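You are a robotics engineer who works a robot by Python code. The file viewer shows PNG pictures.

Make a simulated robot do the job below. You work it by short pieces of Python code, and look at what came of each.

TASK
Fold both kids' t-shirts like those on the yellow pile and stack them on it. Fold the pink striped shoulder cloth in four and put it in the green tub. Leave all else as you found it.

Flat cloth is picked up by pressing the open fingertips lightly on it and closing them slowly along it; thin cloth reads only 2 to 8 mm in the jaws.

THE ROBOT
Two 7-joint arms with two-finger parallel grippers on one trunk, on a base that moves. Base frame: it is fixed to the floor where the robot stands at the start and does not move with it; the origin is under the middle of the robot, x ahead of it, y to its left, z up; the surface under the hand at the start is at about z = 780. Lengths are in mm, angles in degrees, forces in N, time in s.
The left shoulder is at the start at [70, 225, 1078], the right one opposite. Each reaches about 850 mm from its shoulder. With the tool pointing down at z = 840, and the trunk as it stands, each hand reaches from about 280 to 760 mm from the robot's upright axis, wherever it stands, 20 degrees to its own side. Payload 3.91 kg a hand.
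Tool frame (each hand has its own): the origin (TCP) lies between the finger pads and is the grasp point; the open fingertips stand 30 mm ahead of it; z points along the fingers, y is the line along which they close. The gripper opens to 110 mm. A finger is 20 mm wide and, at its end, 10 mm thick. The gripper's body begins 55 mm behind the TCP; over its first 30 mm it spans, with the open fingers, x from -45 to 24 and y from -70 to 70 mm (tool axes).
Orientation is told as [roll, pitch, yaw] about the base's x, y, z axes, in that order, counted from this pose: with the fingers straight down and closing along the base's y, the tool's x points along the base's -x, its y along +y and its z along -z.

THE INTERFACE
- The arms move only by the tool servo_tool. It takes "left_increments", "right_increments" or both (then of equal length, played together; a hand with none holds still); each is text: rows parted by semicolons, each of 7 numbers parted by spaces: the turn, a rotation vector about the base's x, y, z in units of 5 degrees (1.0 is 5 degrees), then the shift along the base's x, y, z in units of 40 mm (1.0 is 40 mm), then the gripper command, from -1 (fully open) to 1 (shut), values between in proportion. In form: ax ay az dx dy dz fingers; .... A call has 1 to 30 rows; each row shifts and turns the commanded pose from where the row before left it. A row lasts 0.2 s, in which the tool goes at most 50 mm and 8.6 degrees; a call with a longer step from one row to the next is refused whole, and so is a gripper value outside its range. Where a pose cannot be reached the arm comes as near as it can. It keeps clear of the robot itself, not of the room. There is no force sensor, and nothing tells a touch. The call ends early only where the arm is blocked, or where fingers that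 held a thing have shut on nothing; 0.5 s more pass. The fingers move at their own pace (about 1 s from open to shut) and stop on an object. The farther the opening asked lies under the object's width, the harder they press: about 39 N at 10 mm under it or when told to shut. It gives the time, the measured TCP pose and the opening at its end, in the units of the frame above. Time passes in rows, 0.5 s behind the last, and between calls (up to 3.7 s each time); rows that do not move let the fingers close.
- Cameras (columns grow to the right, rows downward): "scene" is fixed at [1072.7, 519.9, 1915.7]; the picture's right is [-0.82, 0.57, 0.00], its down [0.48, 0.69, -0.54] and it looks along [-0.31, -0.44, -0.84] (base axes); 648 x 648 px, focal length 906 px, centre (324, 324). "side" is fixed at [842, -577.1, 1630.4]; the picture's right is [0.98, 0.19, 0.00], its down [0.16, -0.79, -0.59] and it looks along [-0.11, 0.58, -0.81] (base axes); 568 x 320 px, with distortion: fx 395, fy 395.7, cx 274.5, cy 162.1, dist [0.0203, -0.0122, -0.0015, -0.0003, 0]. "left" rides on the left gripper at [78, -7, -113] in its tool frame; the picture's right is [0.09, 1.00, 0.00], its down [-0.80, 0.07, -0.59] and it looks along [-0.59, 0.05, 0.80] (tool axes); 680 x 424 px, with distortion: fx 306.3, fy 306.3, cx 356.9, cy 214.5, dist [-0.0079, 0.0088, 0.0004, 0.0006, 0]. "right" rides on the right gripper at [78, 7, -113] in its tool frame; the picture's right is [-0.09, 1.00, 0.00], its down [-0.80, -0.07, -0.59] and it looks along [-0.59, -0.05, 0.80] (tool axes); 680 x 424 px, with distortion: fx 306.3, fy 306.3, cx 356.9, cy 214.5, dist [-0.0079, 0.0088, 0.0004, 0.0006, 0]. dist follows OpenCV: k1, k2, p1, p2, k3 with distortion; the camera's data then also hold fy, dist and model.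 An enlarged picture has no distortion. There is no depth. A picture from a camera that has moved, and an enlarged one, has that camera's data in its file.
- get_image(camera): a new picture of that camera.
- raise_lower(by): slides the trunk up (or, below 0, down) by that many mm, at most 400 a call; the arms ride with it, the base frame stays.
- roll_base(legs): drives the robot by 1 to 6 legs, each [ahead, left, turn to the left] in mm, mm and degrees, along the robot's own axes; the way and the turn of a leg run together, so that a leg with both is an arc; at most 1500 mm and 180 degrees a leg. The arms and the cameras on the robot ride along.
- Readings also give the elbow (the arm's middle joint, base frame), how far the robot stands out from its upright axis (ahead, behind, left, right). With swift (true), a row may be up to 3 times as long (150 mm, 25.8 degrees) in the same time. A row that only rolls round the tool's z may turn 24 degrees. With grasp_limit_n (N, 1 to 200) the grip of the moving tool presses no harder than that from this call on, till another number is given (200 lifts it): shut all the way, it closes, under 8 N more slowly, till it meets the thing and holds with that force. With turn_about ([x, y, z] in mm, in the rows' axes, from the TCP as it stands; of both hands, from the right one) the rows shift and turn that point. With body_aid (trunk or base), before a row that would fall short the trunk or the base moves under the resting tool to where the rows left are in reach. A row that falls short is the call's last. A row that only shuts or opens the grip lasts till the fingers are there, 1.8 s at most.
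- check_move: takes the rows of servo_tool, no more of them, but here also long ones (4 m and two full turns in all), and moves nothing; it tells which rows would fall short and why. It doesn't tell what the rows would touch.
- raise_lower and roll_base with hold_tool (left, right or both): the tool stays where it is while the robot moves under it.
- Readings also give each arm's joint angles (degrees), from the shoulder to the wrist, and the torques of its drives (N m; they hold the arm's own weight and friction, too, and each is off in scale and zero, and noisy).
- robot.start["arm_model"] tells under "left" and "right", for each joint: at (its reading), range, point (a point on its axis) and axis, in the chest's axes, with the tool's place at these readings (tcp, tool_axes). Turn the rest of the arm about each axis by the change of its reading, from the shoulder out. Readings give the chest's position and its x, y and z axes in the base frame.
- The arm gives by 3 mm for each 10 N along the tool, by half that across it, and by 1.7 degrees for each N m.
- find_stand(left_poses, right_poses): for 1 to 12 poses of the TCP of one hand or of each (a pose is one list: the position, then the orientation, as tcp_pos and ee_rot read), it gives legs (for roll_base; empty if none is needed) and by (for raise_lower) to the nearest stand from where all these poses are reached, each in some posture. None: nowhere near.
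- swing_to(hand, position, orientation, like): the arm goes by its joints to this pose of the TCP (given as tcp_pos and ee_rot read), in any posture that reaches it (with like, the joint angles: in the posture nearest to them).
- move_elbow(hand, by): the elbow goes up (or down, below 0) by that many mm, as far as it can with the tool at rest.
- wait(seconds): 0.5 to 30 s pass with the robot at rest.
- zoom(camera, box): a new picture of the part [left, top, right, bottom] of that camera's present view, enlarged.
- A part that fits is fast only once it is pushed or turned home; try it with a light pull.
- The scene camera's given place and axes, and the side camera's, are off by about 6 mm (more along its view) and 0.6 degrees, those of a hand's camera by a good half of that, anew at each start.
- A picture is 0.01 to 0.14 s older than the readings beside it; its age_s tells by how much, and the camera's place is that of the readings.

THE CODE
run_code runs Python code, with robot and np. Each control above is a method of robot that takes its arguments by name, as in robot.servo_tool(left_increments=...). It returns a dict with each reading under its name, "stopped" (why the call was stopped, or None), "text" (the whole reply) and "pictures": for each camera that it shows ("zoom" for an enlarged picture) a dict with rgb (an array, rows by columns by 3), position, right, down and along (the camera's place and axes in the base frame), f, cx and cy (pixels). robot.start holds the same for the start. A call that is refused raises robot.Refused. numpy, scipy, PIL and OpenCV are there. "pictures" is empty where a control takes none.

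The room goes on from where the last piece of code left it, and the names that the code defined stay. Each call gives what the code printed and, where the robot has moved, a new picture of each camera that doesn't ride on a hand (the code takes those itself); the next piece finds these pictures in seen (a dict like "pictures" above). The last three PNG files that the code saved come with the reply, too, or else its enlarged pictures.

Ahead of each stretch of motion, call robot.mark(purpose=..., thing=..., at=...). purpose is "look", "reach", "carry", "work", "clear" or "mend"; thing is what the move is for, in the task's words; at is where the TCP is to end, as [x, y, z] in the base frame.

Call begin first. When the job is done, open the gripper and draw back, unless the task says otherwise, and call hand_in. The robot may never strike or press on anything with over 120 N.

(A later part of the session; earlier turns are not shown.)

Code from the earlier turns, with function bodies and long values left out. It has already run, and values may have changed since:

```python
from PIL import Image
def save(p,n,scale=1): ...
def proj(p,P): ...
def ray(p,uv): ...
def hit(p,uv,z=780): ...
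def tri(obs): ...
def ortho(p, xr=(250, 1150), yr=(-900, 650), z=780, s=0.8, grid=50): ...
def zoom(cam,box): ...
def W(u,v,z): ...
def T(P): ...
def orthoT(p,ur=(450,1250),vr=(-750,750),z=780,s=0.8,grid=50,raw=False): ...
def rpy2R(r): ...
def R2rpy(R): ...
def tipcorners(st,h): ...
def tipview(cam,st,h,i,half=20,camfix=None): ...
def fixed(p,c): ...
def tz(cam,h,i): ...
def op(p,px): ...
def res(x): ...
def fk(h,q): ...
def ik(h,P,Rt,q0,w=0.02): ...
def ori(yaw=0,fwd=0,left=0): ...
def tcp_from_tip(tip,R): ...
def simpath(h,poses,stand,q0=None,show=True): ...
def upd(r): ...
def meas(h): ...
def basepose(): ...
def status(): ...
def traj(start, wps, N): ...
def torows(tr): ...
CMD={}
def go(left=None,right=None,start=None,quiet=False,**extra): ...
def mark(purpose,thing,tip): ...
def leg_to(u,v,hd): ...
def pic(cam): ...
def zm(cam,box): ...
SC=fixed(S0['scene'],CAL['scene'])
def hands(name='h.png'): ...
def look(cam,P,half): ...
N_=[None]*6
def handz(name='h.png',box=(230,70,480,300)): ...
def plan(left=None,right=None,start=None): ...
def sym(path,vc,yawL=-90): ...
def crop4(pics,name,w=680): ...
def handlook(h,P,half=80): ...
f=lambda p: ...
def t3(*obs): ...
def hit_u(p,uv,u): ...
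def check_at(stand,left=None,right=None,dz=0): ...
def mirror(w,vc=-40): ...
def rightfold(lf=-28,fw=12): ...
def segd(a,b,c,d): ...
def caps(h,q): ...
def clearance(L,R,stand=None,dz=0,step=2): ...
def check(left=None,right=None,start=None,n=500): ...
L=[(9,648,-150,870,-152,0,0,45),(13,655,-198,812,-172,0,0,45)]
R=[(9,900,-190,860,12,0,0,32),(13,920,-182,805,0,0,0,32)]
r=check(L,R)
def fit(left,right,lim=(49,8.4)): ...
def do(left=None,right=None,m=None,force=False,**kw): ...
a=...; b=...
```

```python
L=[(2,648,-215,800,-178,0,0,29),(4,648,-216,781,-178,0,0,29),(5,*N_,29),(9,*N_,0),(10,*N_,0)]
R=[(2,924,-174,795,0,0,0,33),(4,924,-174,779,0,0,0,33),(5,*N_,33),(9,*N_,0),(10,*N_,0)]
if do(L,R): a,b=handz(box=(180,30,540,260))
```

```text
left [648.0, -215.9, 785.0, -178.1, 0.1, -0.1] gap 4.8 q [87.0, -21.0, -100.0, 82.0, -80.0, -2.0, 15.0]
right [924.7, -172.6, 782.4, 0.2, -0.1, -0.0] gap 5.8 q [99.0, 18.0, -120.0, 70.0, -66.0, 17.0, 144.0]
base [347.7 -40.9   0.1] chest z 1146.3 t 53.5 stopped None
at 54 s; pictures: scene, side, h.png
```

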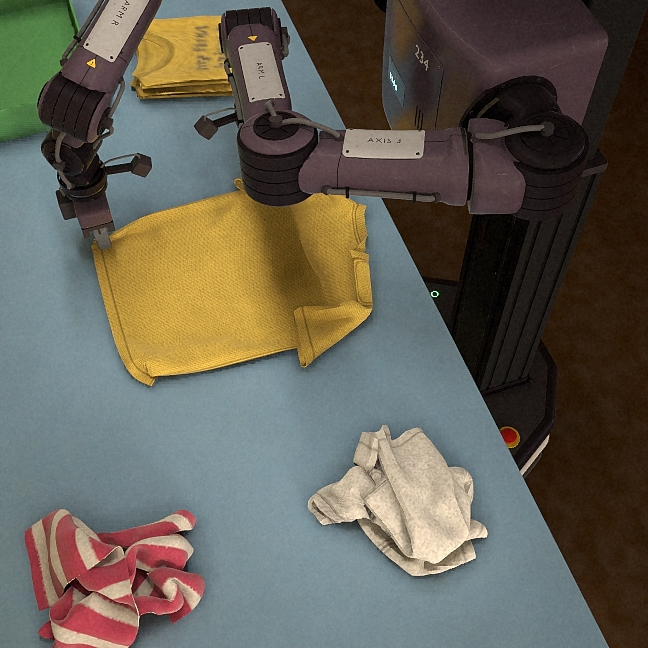

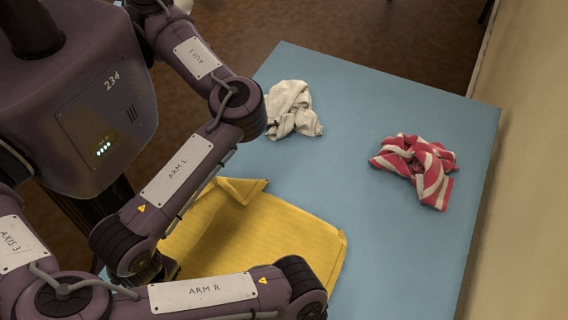

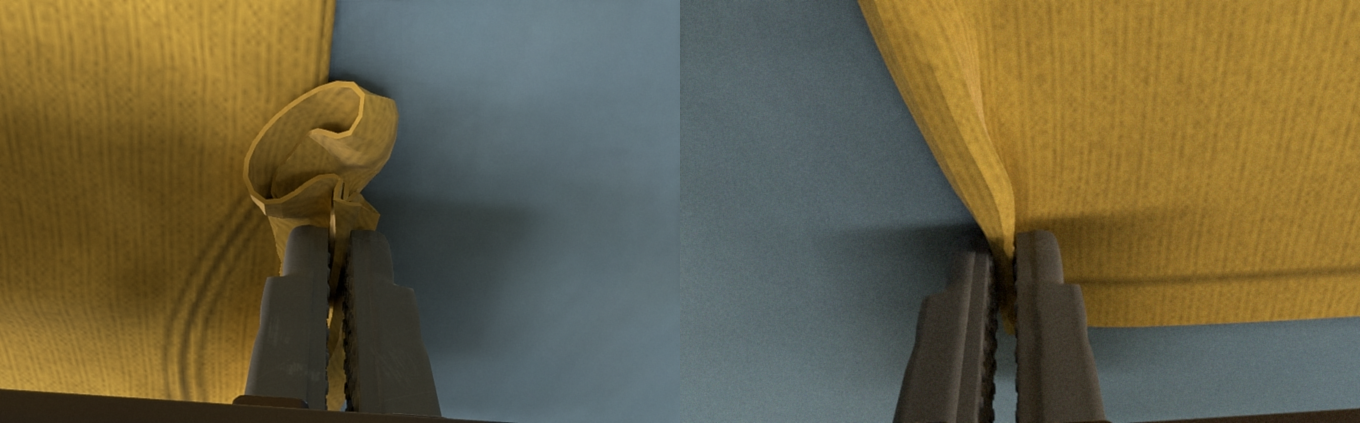

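```python
def top(name='c.png',ur=(480,1000),vr=(-300,220),z=784,s=1.6,box=None):
    c=np.array([W(u,v,z) for u in ur for v in vr]); uv=proj(SC,c); lo=uv.min(0); hi=uv.max(0)
    cen=(lo+hi)/2; half=min(324,(hi-lo).max()/2*0.92); cen=np.clip(cen,half,648-half)
    p=zm('scene',[cen[0]-half,cen[1]-half,cen[0]+half,cen[1]+half]); 
    orthoT([p],ur,vr,z,s).save(name); return p
print(T(hit(SC,(300,350),783)).round())
L=[(2,645,-212,815,-175,0,0,0),(7,632,-150,890,-152,0,0,0)]
R=[(2,924,-171,795,0,0,-2,0),(7,924,-143,822,0,6,-12,0)]
if do(L,R,m=('work','yellow t-shirt: fold the right side in',(618,0,800))):
    a,b=hands(); top()
```

```text
[695. 120. 783.]
left [632.3, -149.9, 890.0, -151.8, 0.1, -0.3] gap 4.2 q [113.0, -8.0, -98.0, 108.0, -72.0, 18.0, 56.0]
right [924.3, -142.3, 822.6, 0.1, 6.1, -11.7] gap 3.0 q [104.0, 8.0, -121.0, 72.0, -74.0, 11.0, 153.0]
base [347.7 -40.9   0.1] chest z 1146.4 t 55.4 stopped None
at 56 s; pictures: scene, side, h.png, c.png
```

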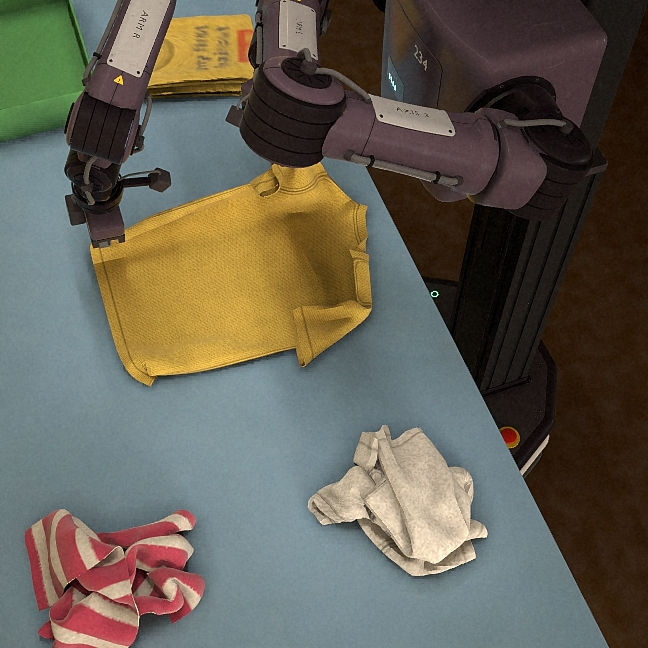

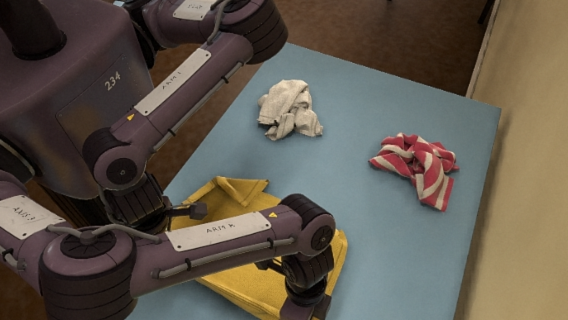

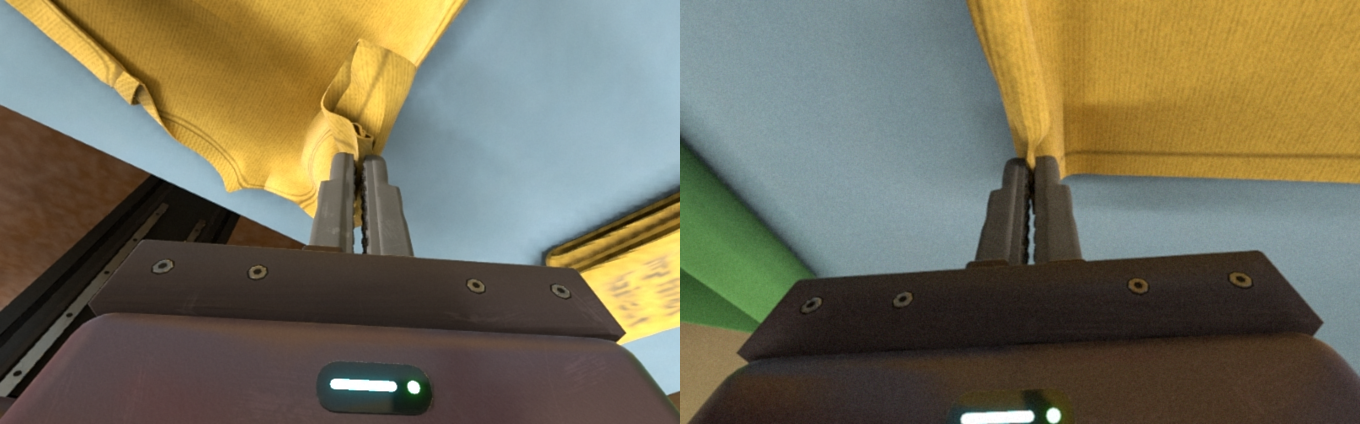

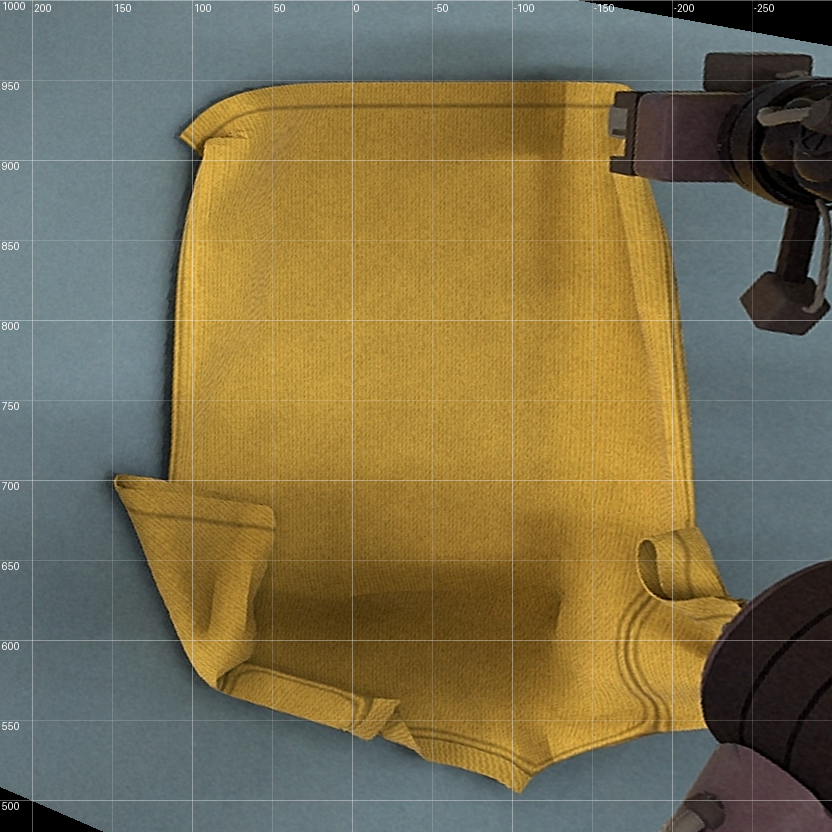

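```python
L=[(4,624,-70,868,-130,0,0,0),(8,618,-12,808,-112,0,0,0)]
R=[(4,924,-120,815,0,10,-22,0),(8,926,-103,797,0,12,-28,0)]
if do(L,R):
    a,b=hands(); top()
```

```text
left [618.4, -12.4, 807.8, -112.1, -0.0, -0.1] gap 4.2 q [104.0, 12.0, -111.0, 130.0, -68.0, -1.0, 93.0]
right [926.1, -103.0, 797.4, 0.1, 12.2, -28.2] gap 3.0 q [97.0, -14.0, -129.0, 55.0, -82.0, 7.0, 157.0]
base [347.7 -40.9   0.1] chest z 1147.3 t 61.2 stopped None
at 62 s; pictures: scene, side, h.png, c.png
```

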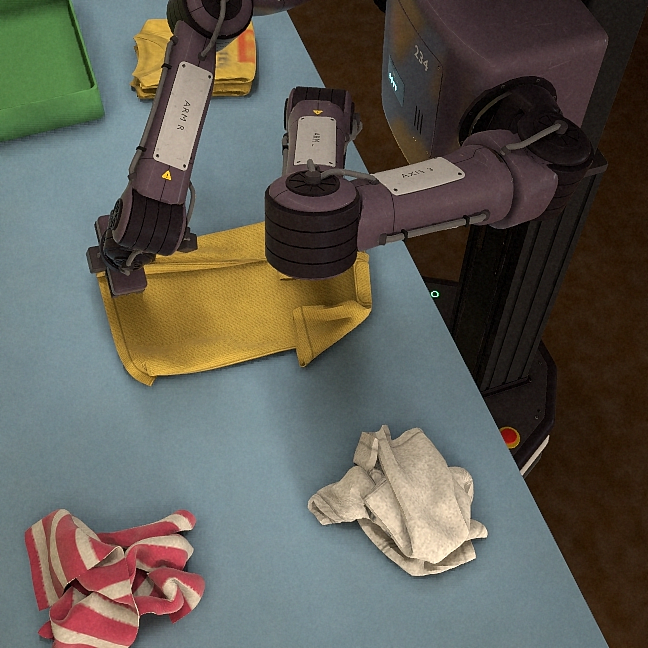

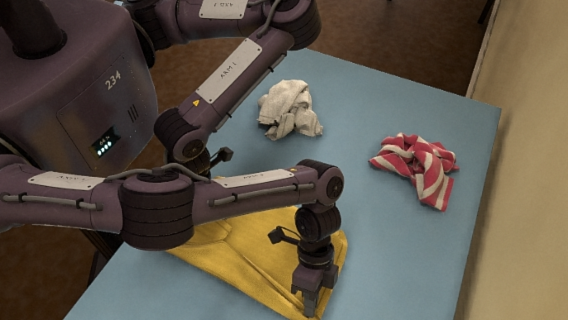

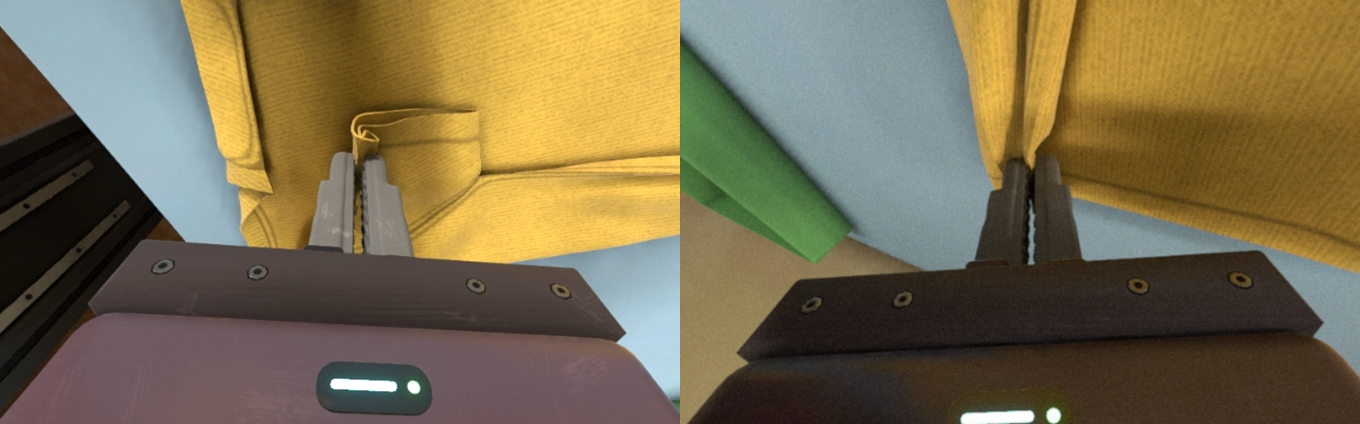

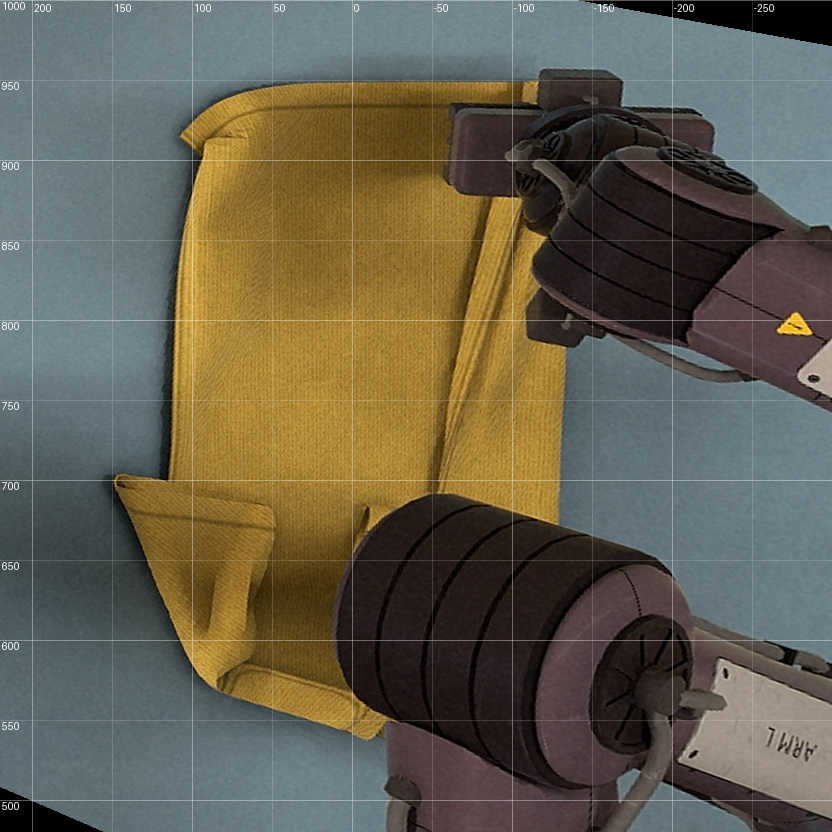

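```python
z2=zm('side',[140,190,370,320]); orthoT([z2],(480,1000),(-220,160),785,1.8).save('b.png')
```

```text
at 62 s; pictures: b.png
```

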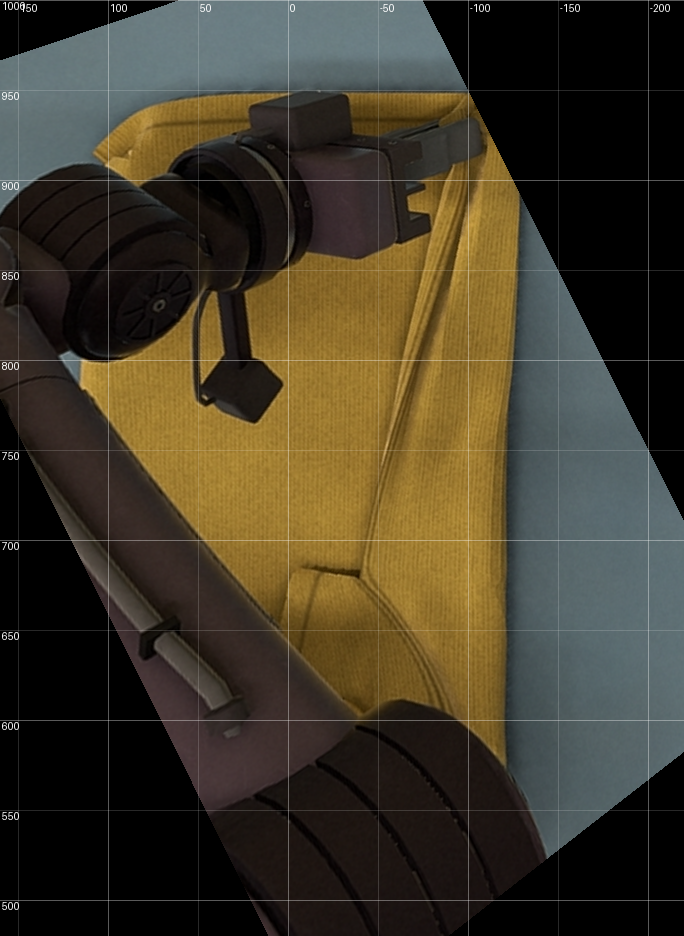

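```python
L=[(3,620,-32,800,-112,0,0,0),(5,610,-28,799,-112,0,0,24),(8,590,-8,801,-112,0,0,30),(12,600,20,880,-100,0,0,32)]
R=[(3,926,-110,793,0,10,-24,0),(5,926,-99,795,0,8,-14,24),(8,926,-58,794,0,4,-6,28),(12,920,-50,880,0,4,0,32)]
if do(L,R,m=('clear','yellow t-shirt',(600,20,880))):
    a,b=hands(); top()
```

```text
left [599.3, 19.4, 879.8, -99.9, 0.0, -0.3] gap 33.0 q [116.0, 21.0, -103.0, 142.0, -69.0, 12.0, 110.0]
right [919.6, -49.8, 880.2, -0.0, 3.9, -0.1] gap 32.2 q [105.0, 5.0, -111.0, 68.0, -76.0, 18.0, 153.0]
base [347.7 -40.9   0.1] chest z 1147.9 t 65.1 stopped None
at 65 s; pictures: scene, side, h.png, c.png
```

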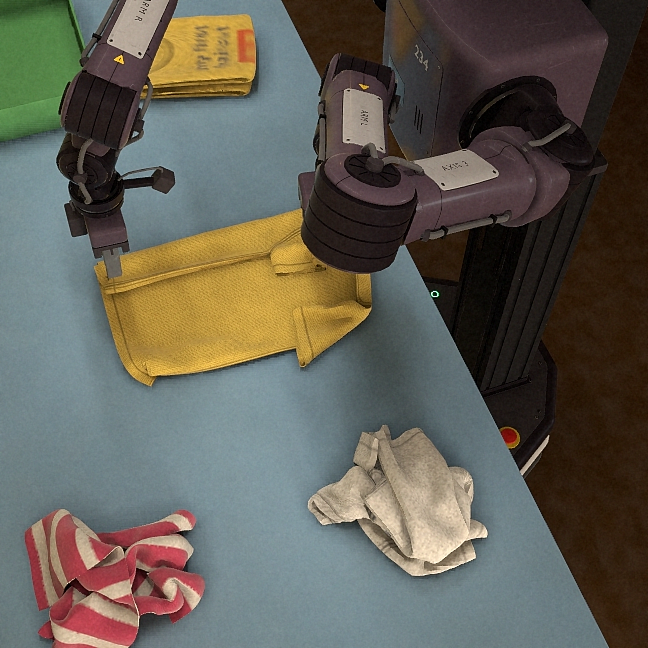

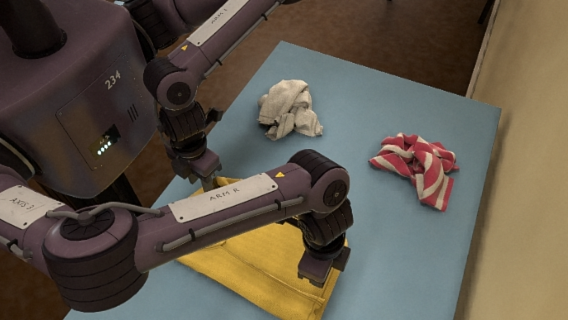

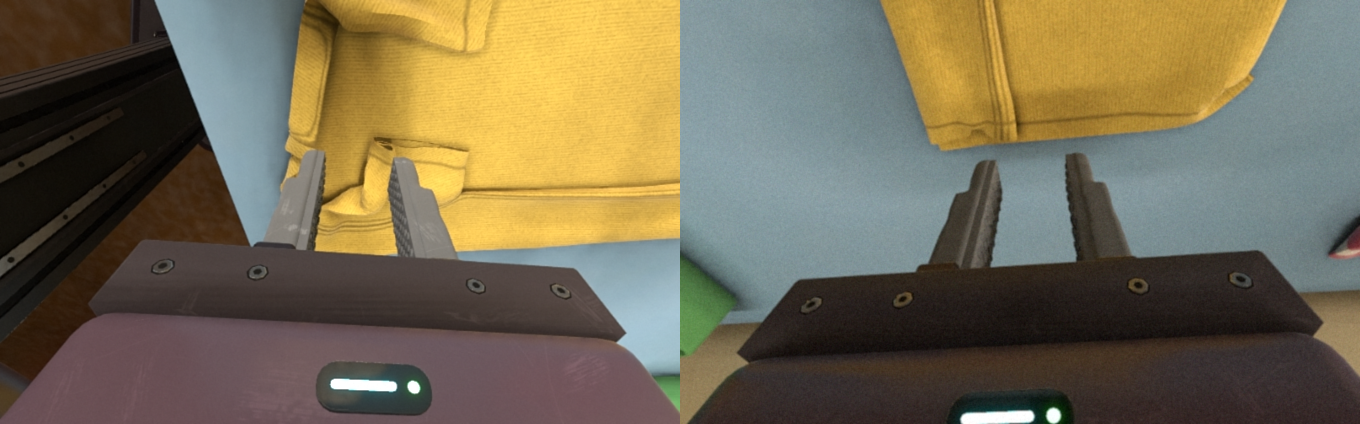

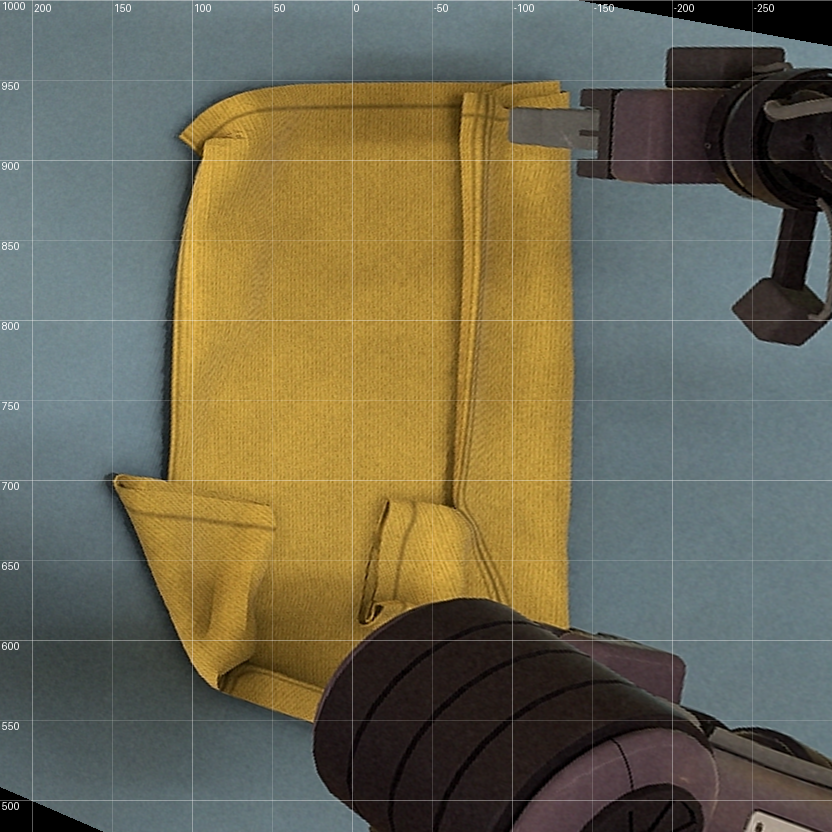

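```python
B=[look('scene',(915,85,785),54),handlook('left',(660,70,790),70),handlook('right',(915,85,785),50)]
M=Image.new('RGB',(1330,850)); M.paste(Image.fromarray(B[0]['rgb'].astype(np.uint8)),(0,0)); M.paste(Image.fromarray(B[1]['rgb'].astype(np.uint8)),(650,0)); M.paste(Image.fromarray(B[2]['rgb'].astype(np.uint8)),(650,425)); M.save('a.png')
```

```text
at 65 s; pictures: a.png
```

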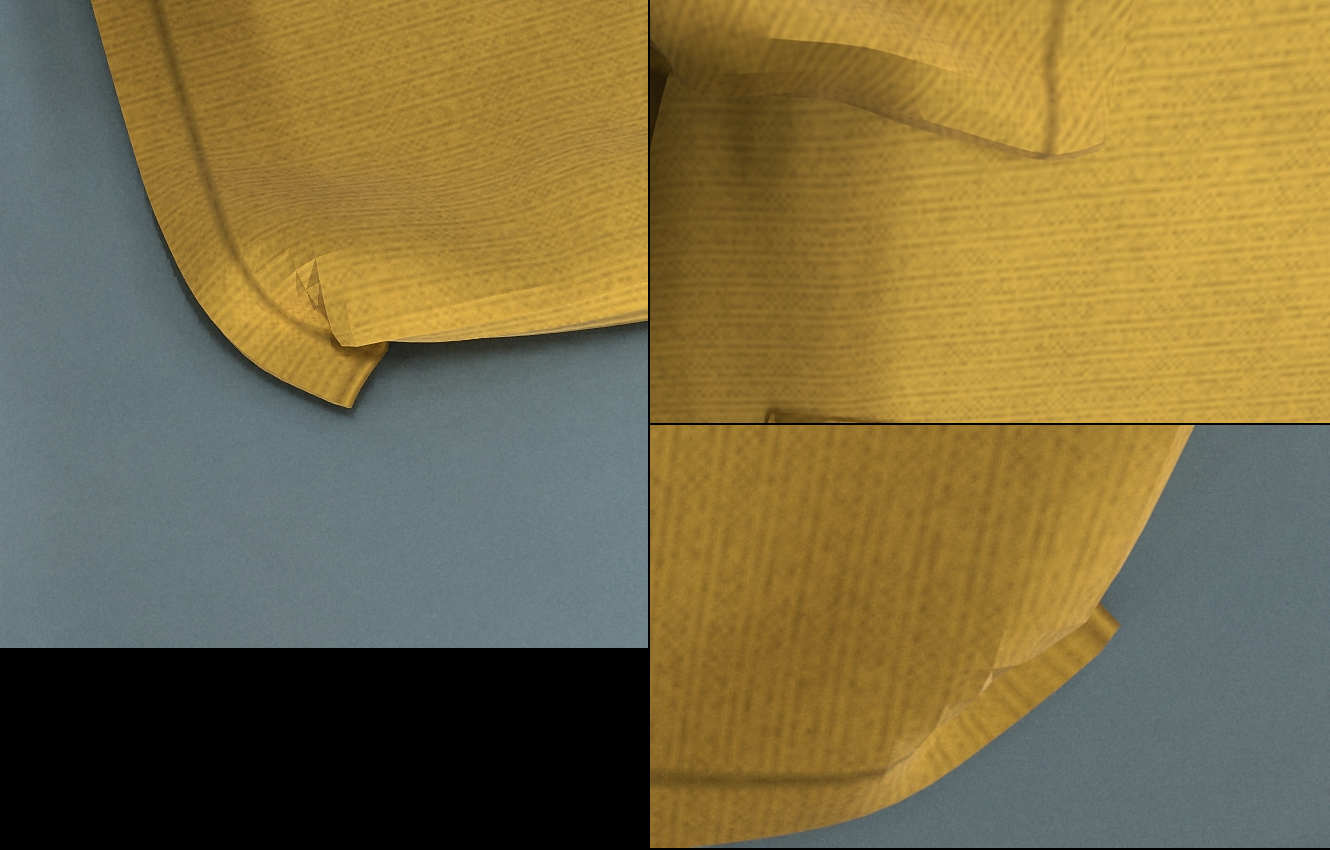

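```python
t3((B[0],(351,407)),(B[2],(470,203)))
for uv in ((351,407),(250,362),(190,295),(345,345)): print(T(hit(B[0],uv,783)).round(1))
for uv in ((455,143),(400,158),(300,135),(170,96)): print(T(hit(B[1],uv,793)).round(1))
L=[(6,690,210,900,-112,0,0,32),(12,870,170,880,-130,0,0,32),(18,922,105,840,-138,0,0,32),(24,927,93,800,-139,0,0,32)]
R=[(6,850,-110,900,45,2,0,32),(12,700,-70,890,95,0,0,34),(18,662,40,855,145,0,0,36),(24,660,66,812,180,0,0,36)]
clearance(L,R)
do(L,R,m=('reach','yellow t-shirt: left cuff and hem corner',(660,66,786)))
a,b=handz(box=(180,30,540,260))
```

```text
[915.3 107.7 782.6] [1.1, 1.1]
[914.2 108.3 783. ]
[934.1  88.4 783. ]
[943.6  65.4 783. ]
[911.6  91.2 783. ]
[685.3  55.9 793. ]
[673.8  53.9 793. ]
[651.6  60.2 793. ]
[623.7  69.8 793. ]
arm clearance [133, 148, 183, 208, 190, 181, 180, 156, 136, 112, 99, 92, 88]
NOT DONE: left hand would fall short: row 2, 3, 4 (row 2: joint 4, 5 at its end (1 is at the shoulder); short by 6.0 mm and 0.0 degrees; another posture of the arm reaches the last pose; with body_aid the robot looks for a place from which the rows are in reach)
at 65 s; pictures: scene, side, h.png
```

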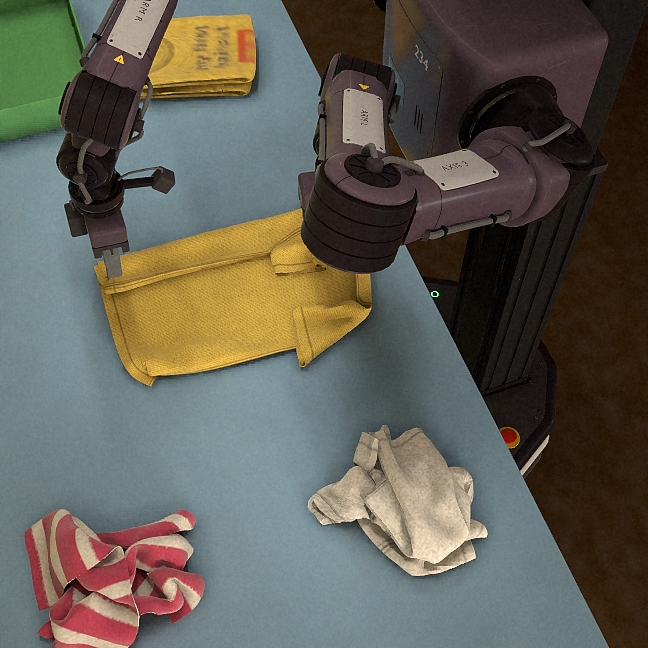

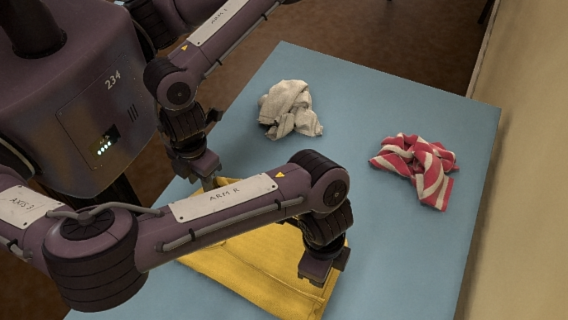

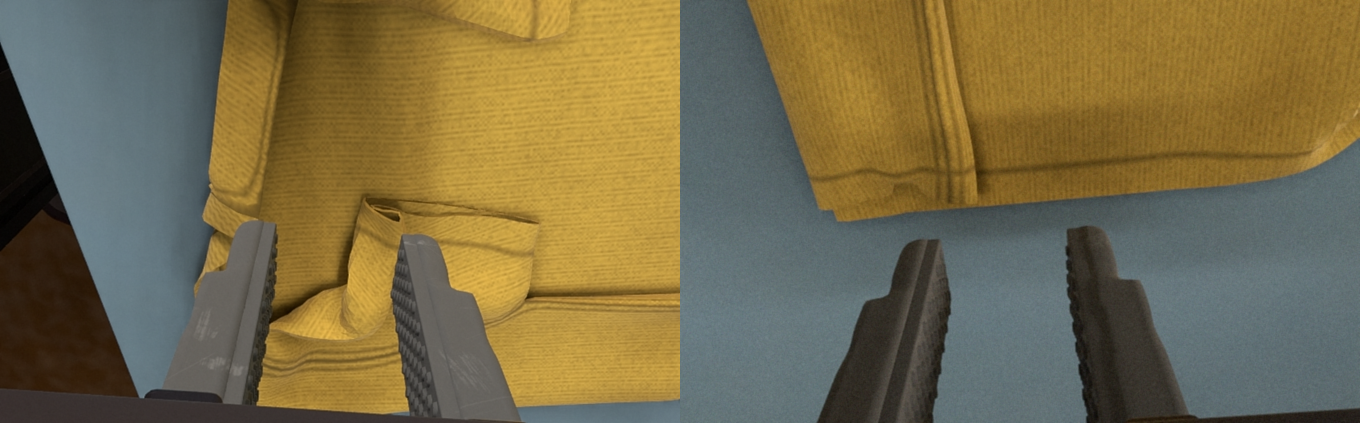

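```python
L=[(5,720,130,890,-112,0,0,32),(11,870,150,875,-130,0,0,32),(17,922,103,838,-138,0,0,32),(22,927,93,800,-139,0,0,32)]
R=[(6,840,-130,895,48,2,0,32),(11,705,-80,890,92,0,0,34),(17,662,35,855,140,0,0,36),(22,660,66,812,176,0,0,36)]
clearance(L,R)
if do(L,R,m=('reach','yellow t-shirt: left cuff and hem corner',(660,66,786))): a,b=handz(box=(180,30,540,260))
```

```text
arm clearance [133, 137, 130, 141, 158, 167, 165, 145, 129, 107, 94, 88]
left [926.8, 92.2, 800.1, -138.7, -0.2, -0.1] gap 33.0 q [104.0, 16.0, -126.0, 72.0, -63.0, 22.0, 9.0]
right [659.8, 66.2, 811.7, 176.1, -0.2, 0.2] gap 35.0 q [119.0, -14.0, -118.0, 106.0, -49.0, 18.0, 34.0]
base [347.7 -40.9   0.1] chest z 1147.5 t 70.5 stopped None
at 70 s; pictures: scene, side, h.png
```

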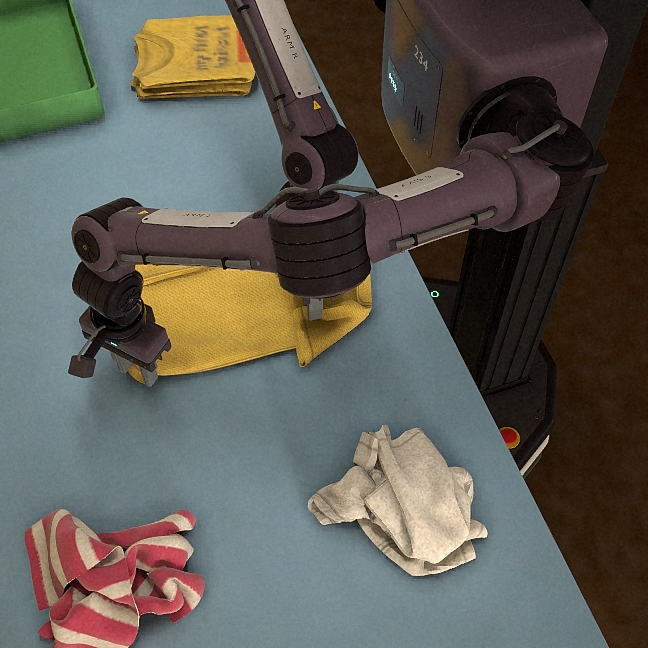

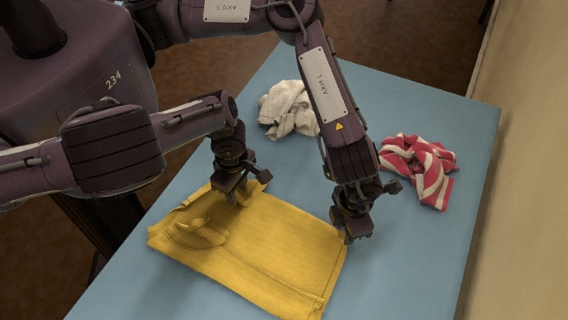

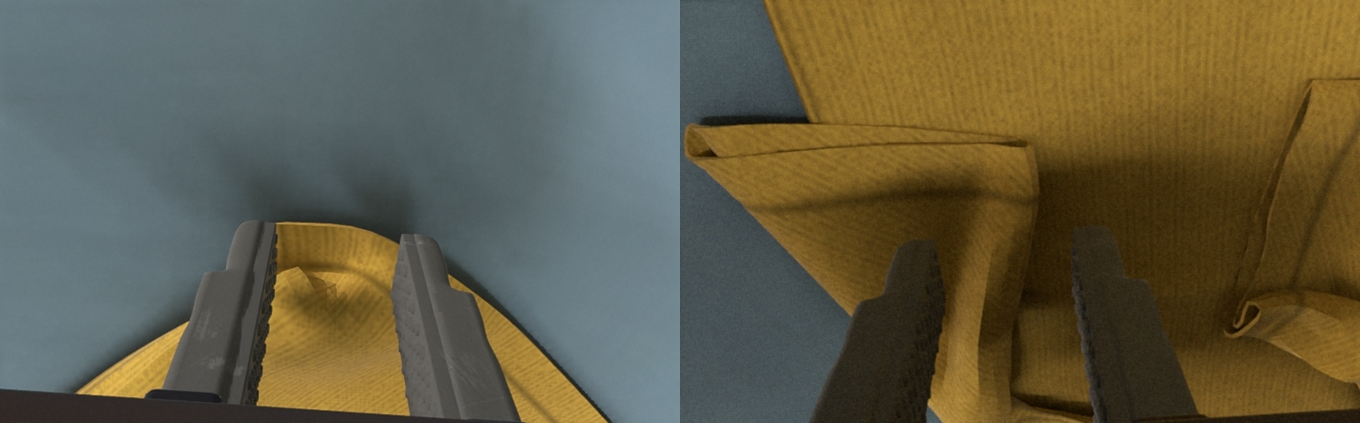

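```python
L=[(2,923.5,90,790,-139,0,0,32),(4,923,89,779,-139,0,0,32),(5,*N_,32),(9,*N_,0),(10,*N_,0)]
R=[(2,662,69,798,176,0,0,35),(4,662,69,785,176,0,0,35),(5,*N_,35),(9,*N_,0),(10,*N_,0)]
if do(L,R): a,b=handz(box=(180,30,540,260))
```

```text
left [923.2, 87.7, 783.1, -138.9, 0.1, -0.3] gap 4.0 q [102.0, 16.0, -126.0, 72.0, -61.0, 20.0, 9.0]
right [661.7, 69.1, 785.3, 176.0, -0.3, 0.1] gap 2.6 q [112.0, -14.0, -119.0, 102.0, -52.0, 14.0, 30.0]
base [347.7 -40.9   0.1] chest z 1146.8 t 78.6 stopped None
at 79 s; pictures: scene, side, h.png
```

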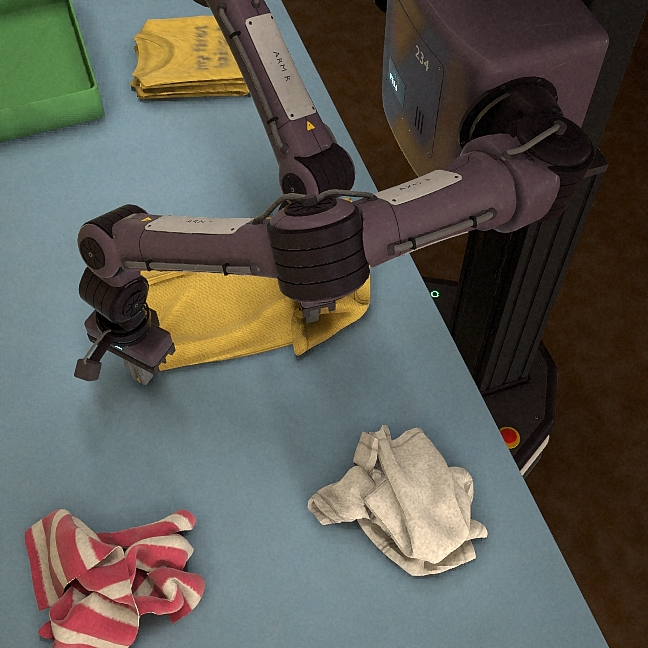

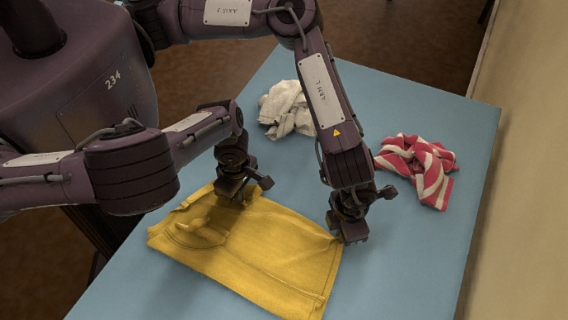

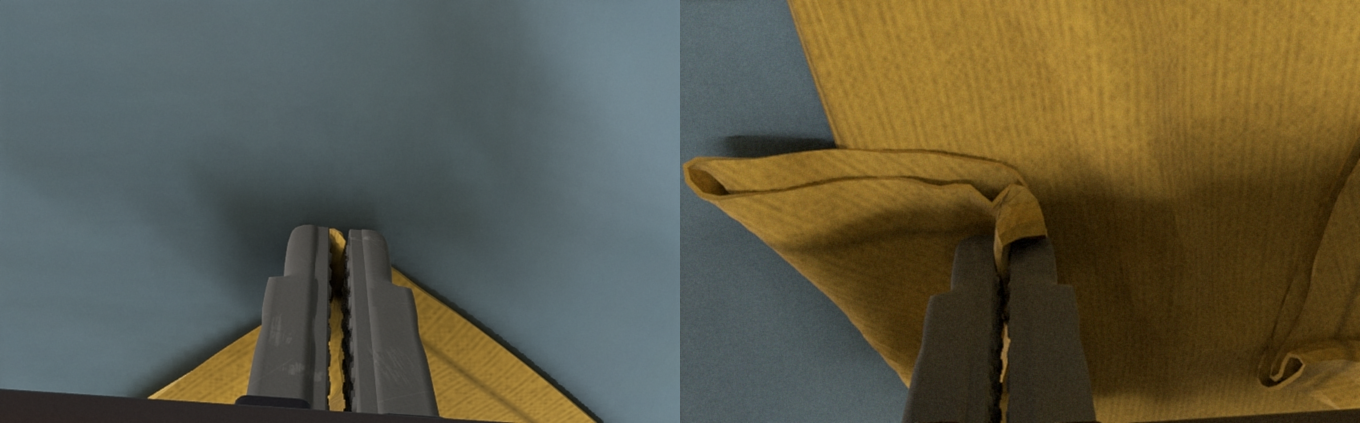

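```python
L=[(3,932,90,803,-158,0,0,0),(7,932,55,826,-178,5,10,0),(11,929,28,815,-180,10,20,0),(14,928,14,796,-180,12,26,0)]
R=[(3,652,66,840,170,0,0,0),(7,634,25,888,150,0,0,0),(11,623,-40,860,130,0,0,0),(14,620,-74,808,118,0,0,0)]
clearance(L,R)
if do(L,R,m=('work','yellow t-shirt: fold the left side in',(620,-74,808))):
    a,b=hands(); top()
```

```text
arm clearance [92, 77, 70, 66, 70, 79, 70, 58]
left [927.9, 13.0, 795.6, -180.1, 12.0, 25.9] gap 3.8 q [101.0, -18.0, -136.0, 56.0, -75.0, 16.0, -19.0]
right [620.1, -74.0, 808.2, 117.9, -0.2, 0.2] gap 2.6 q [109.0, 13.0, -115.0, 132.0, -62.0, 1.0, 87.0]
base [347.7 -40.9   0.1] chest z 1147.5 t 82.6 stopped None
at 83 s; pictures: scene, side, h.png, c.png
```

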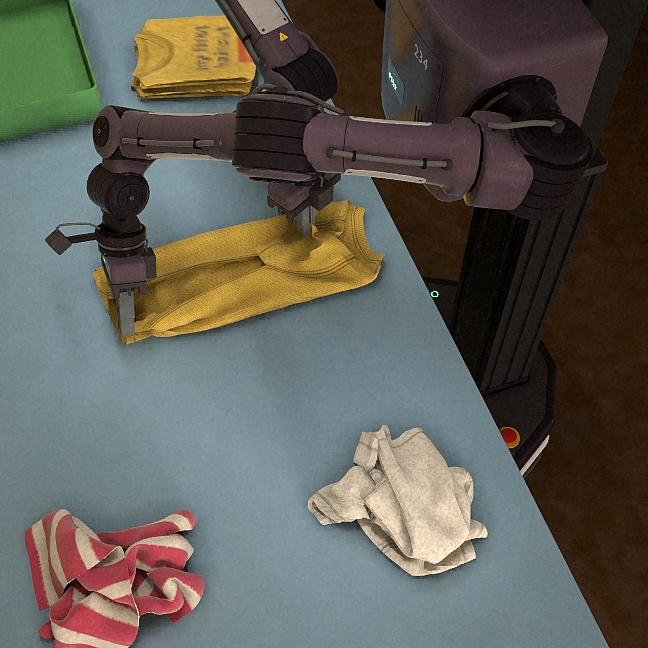

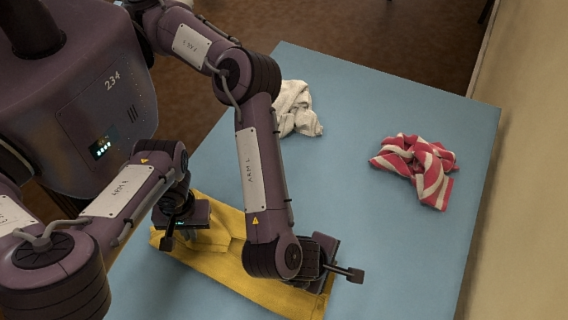

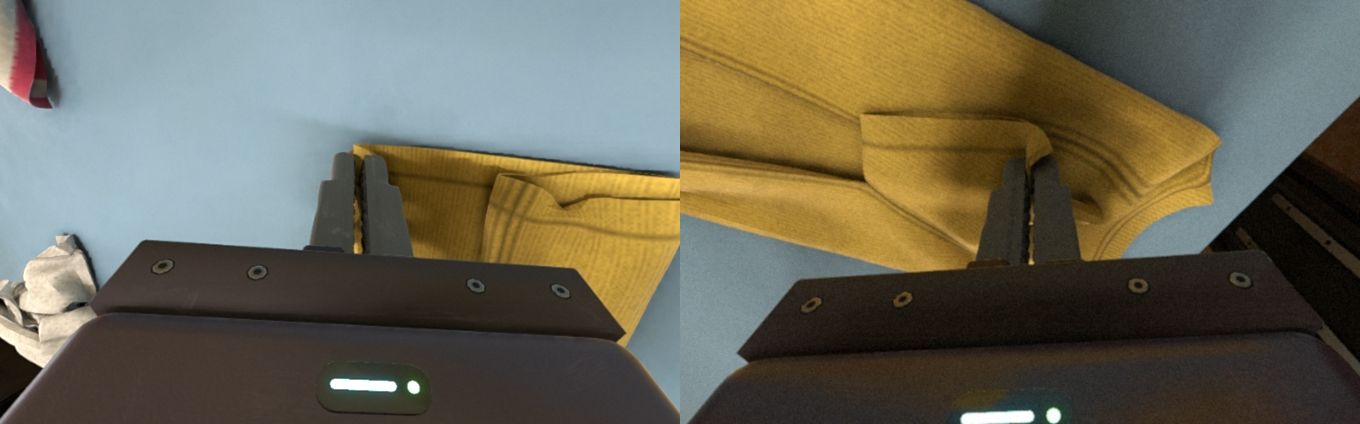

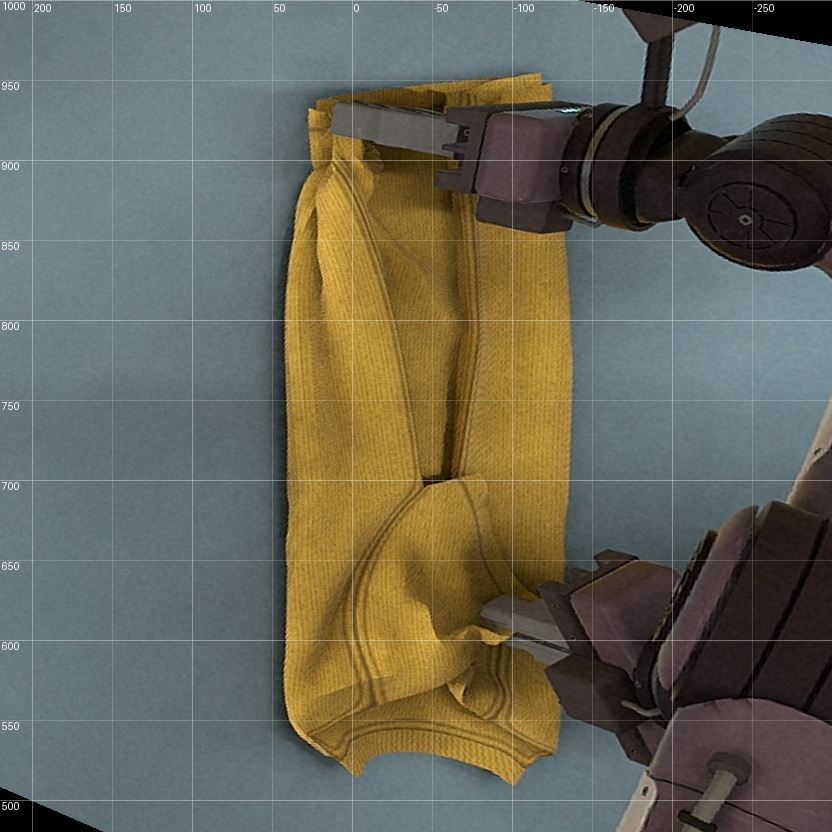

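```python
L=[(3,930,28,793,-180,10,24,0),(5,930,17,795,-180,8,14,24),(8,934,-22,794,-180,4,6,28),(12,930,-10,880,-170,4,0,32)]
R=[(3,620,-74,801,118,0,0,0),(5,610,-80,801,118,0,0,24),(8,594,-96,803,118,0,0,30),(12,620,-130,885,105,0,0,32)]
if do(L,R,m=('clear','yellow t-shirt',(620,-130,885))):
    a,b=hands(); top()
```

```text
left [929.6, -10.4, 879.7, -169.8, 3.9, -0.0] gap 32.2 q [109.0, 5.0, -118.0, 69.0, -70.0, 24.0, -16.0]
right [620.0, -130.1, 884.9, 105.3, -0.1, 0.4] gap 33.1 q [121.0, 31.0, -109.0, 144.0, -67.0, 14.0, 96.0]
base [347.7 -40.9   0.1] chest z 1147.6 t 85.6 stopped None
at 86 s; pictures: scene, side, h.png, c.png
```

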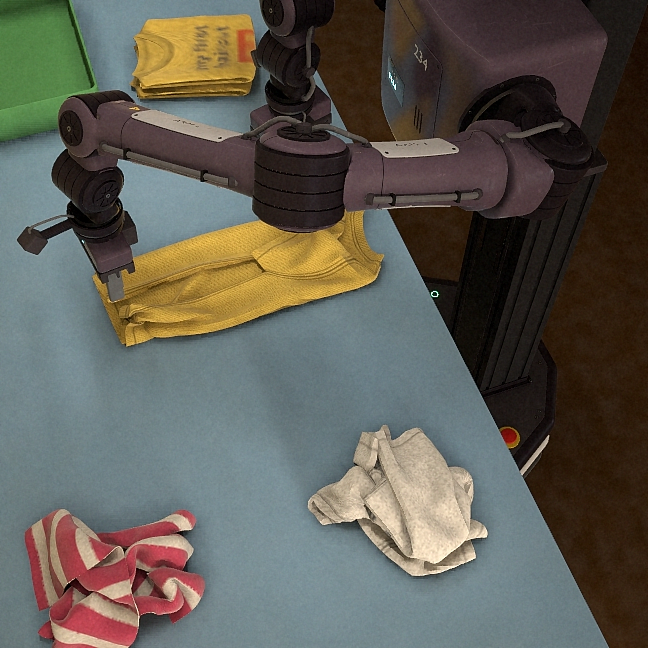

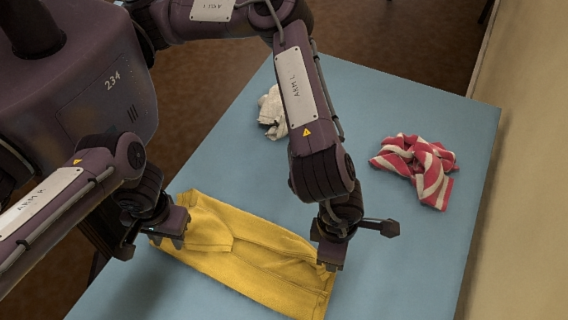

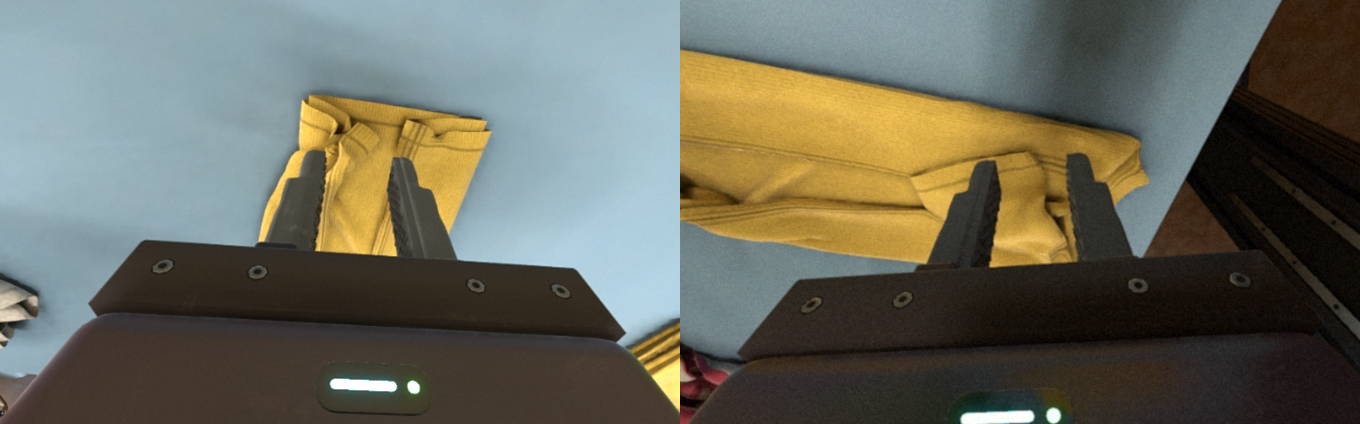

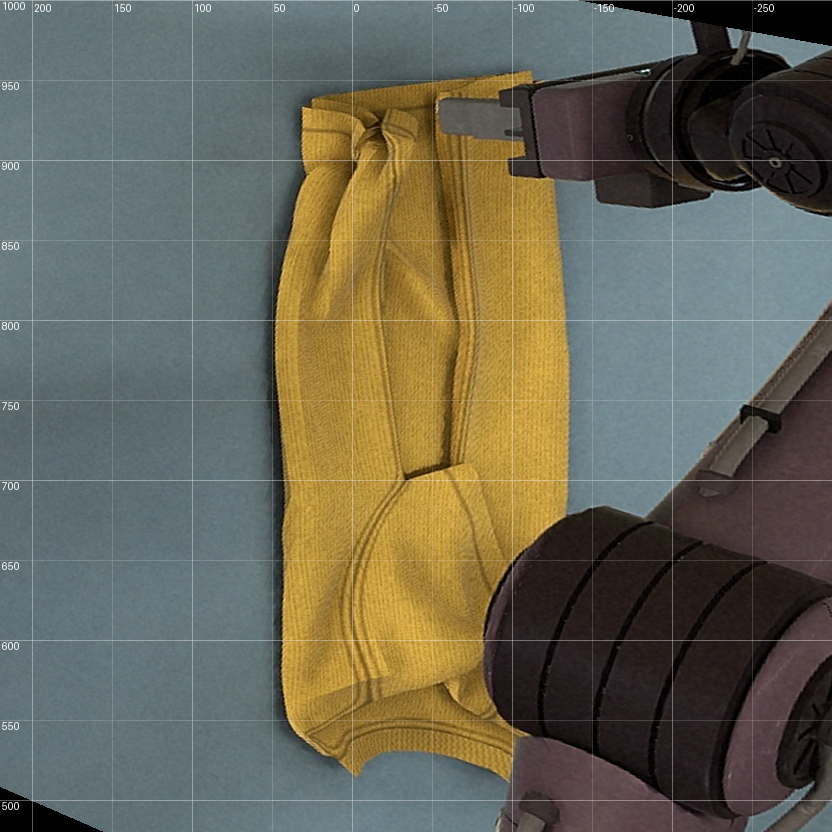

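```python
def halffold(t=8):
    L=[(9,915,30,860,-105,0,-t,36),(14,920,14,780,-90,0,-t,36),(18,850,15,900,-90,10,-t,0),(22,730,15,930,-90,10,-t,0),(27,575,15,805,-90,0,-t,0),(29,535,15,805,-90,-8,-t,30),(30,555,15,785,-90,0,-t,45)]
    R=[(9,850,-130,880,95,0,t,36),(14,932,-100,780,90,0,t,36),(18,855,-100,900,90,10,t,0),(22,730,-100,930,90,10,t,0),(27,575,-100,805,90,0,t,0),(29,535,-100,805,90,-8,t,30),(30,555,-100,785,90,0,t,45)]
    return L,R
import io,contextlib
for s,dz in (((275,-43,0),0),((265,-43,0),0),((265,-43,0),-50)):
    print(s,dz); L,R=halffold(); check_at(s,L,R,dz)
clearance(L,R,s,dz)
```

```text
(275, -43, 0) 0
STEP left [48.6  9. ]
every row is in reach
(265, -43, 0) 0
STEP left [48.6  9. ]
every row is in reach
(265, -43, 0) -50
STEP left [48.6  9. ]
every row is in reach
arm clearance [183, 163, 137, 118, 104, 81, 38, 14, 57, 65, 65, 65, 65, 65, 65, 65]
at 86 s; pictures: scene, side
```

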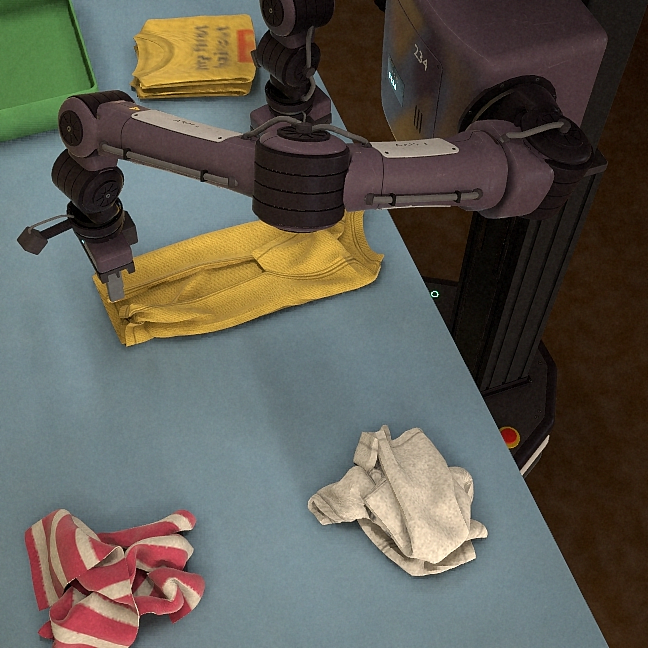

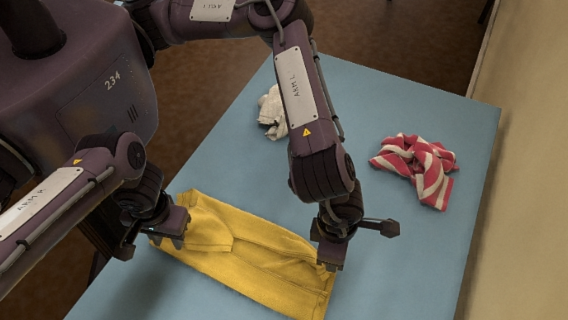

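```python
mark('reach','yellow t-shirt: hem',(918,14,780))
upd(robot.roll_base(legs=[leg_to(280,-43,0)])); CMD.clear()
L=[(9,905,25,860,-112,0,-6,38),(14,917,12,803,-96,0,-6,38)]
R=[(9,860,-130,870,90,0,6,38),(14,930,-98,803,84,0,6,38)]
if do(L,R): a,b=handz(box=(180,30,540,260))
```

```text
left [917.0, 12.0, 803.3, -96.1, -0.0, -5.7] gap 38.2 q [92.0, -1.0, -115.0, 37.0, -72.0, 25.0, 35.0]
right [929.5, -98.8, 803.6, 84.2, -0.0, 5.7] gap 39.0 q [96.0, -4.0, -130.0, 38.0, -62.0, 39.0, 55.0]
base [279.7 -38.   -0.1] chest z 1147.9 t 91.1 stopped None
at 91 s; pictures: scene, side, h.png
```

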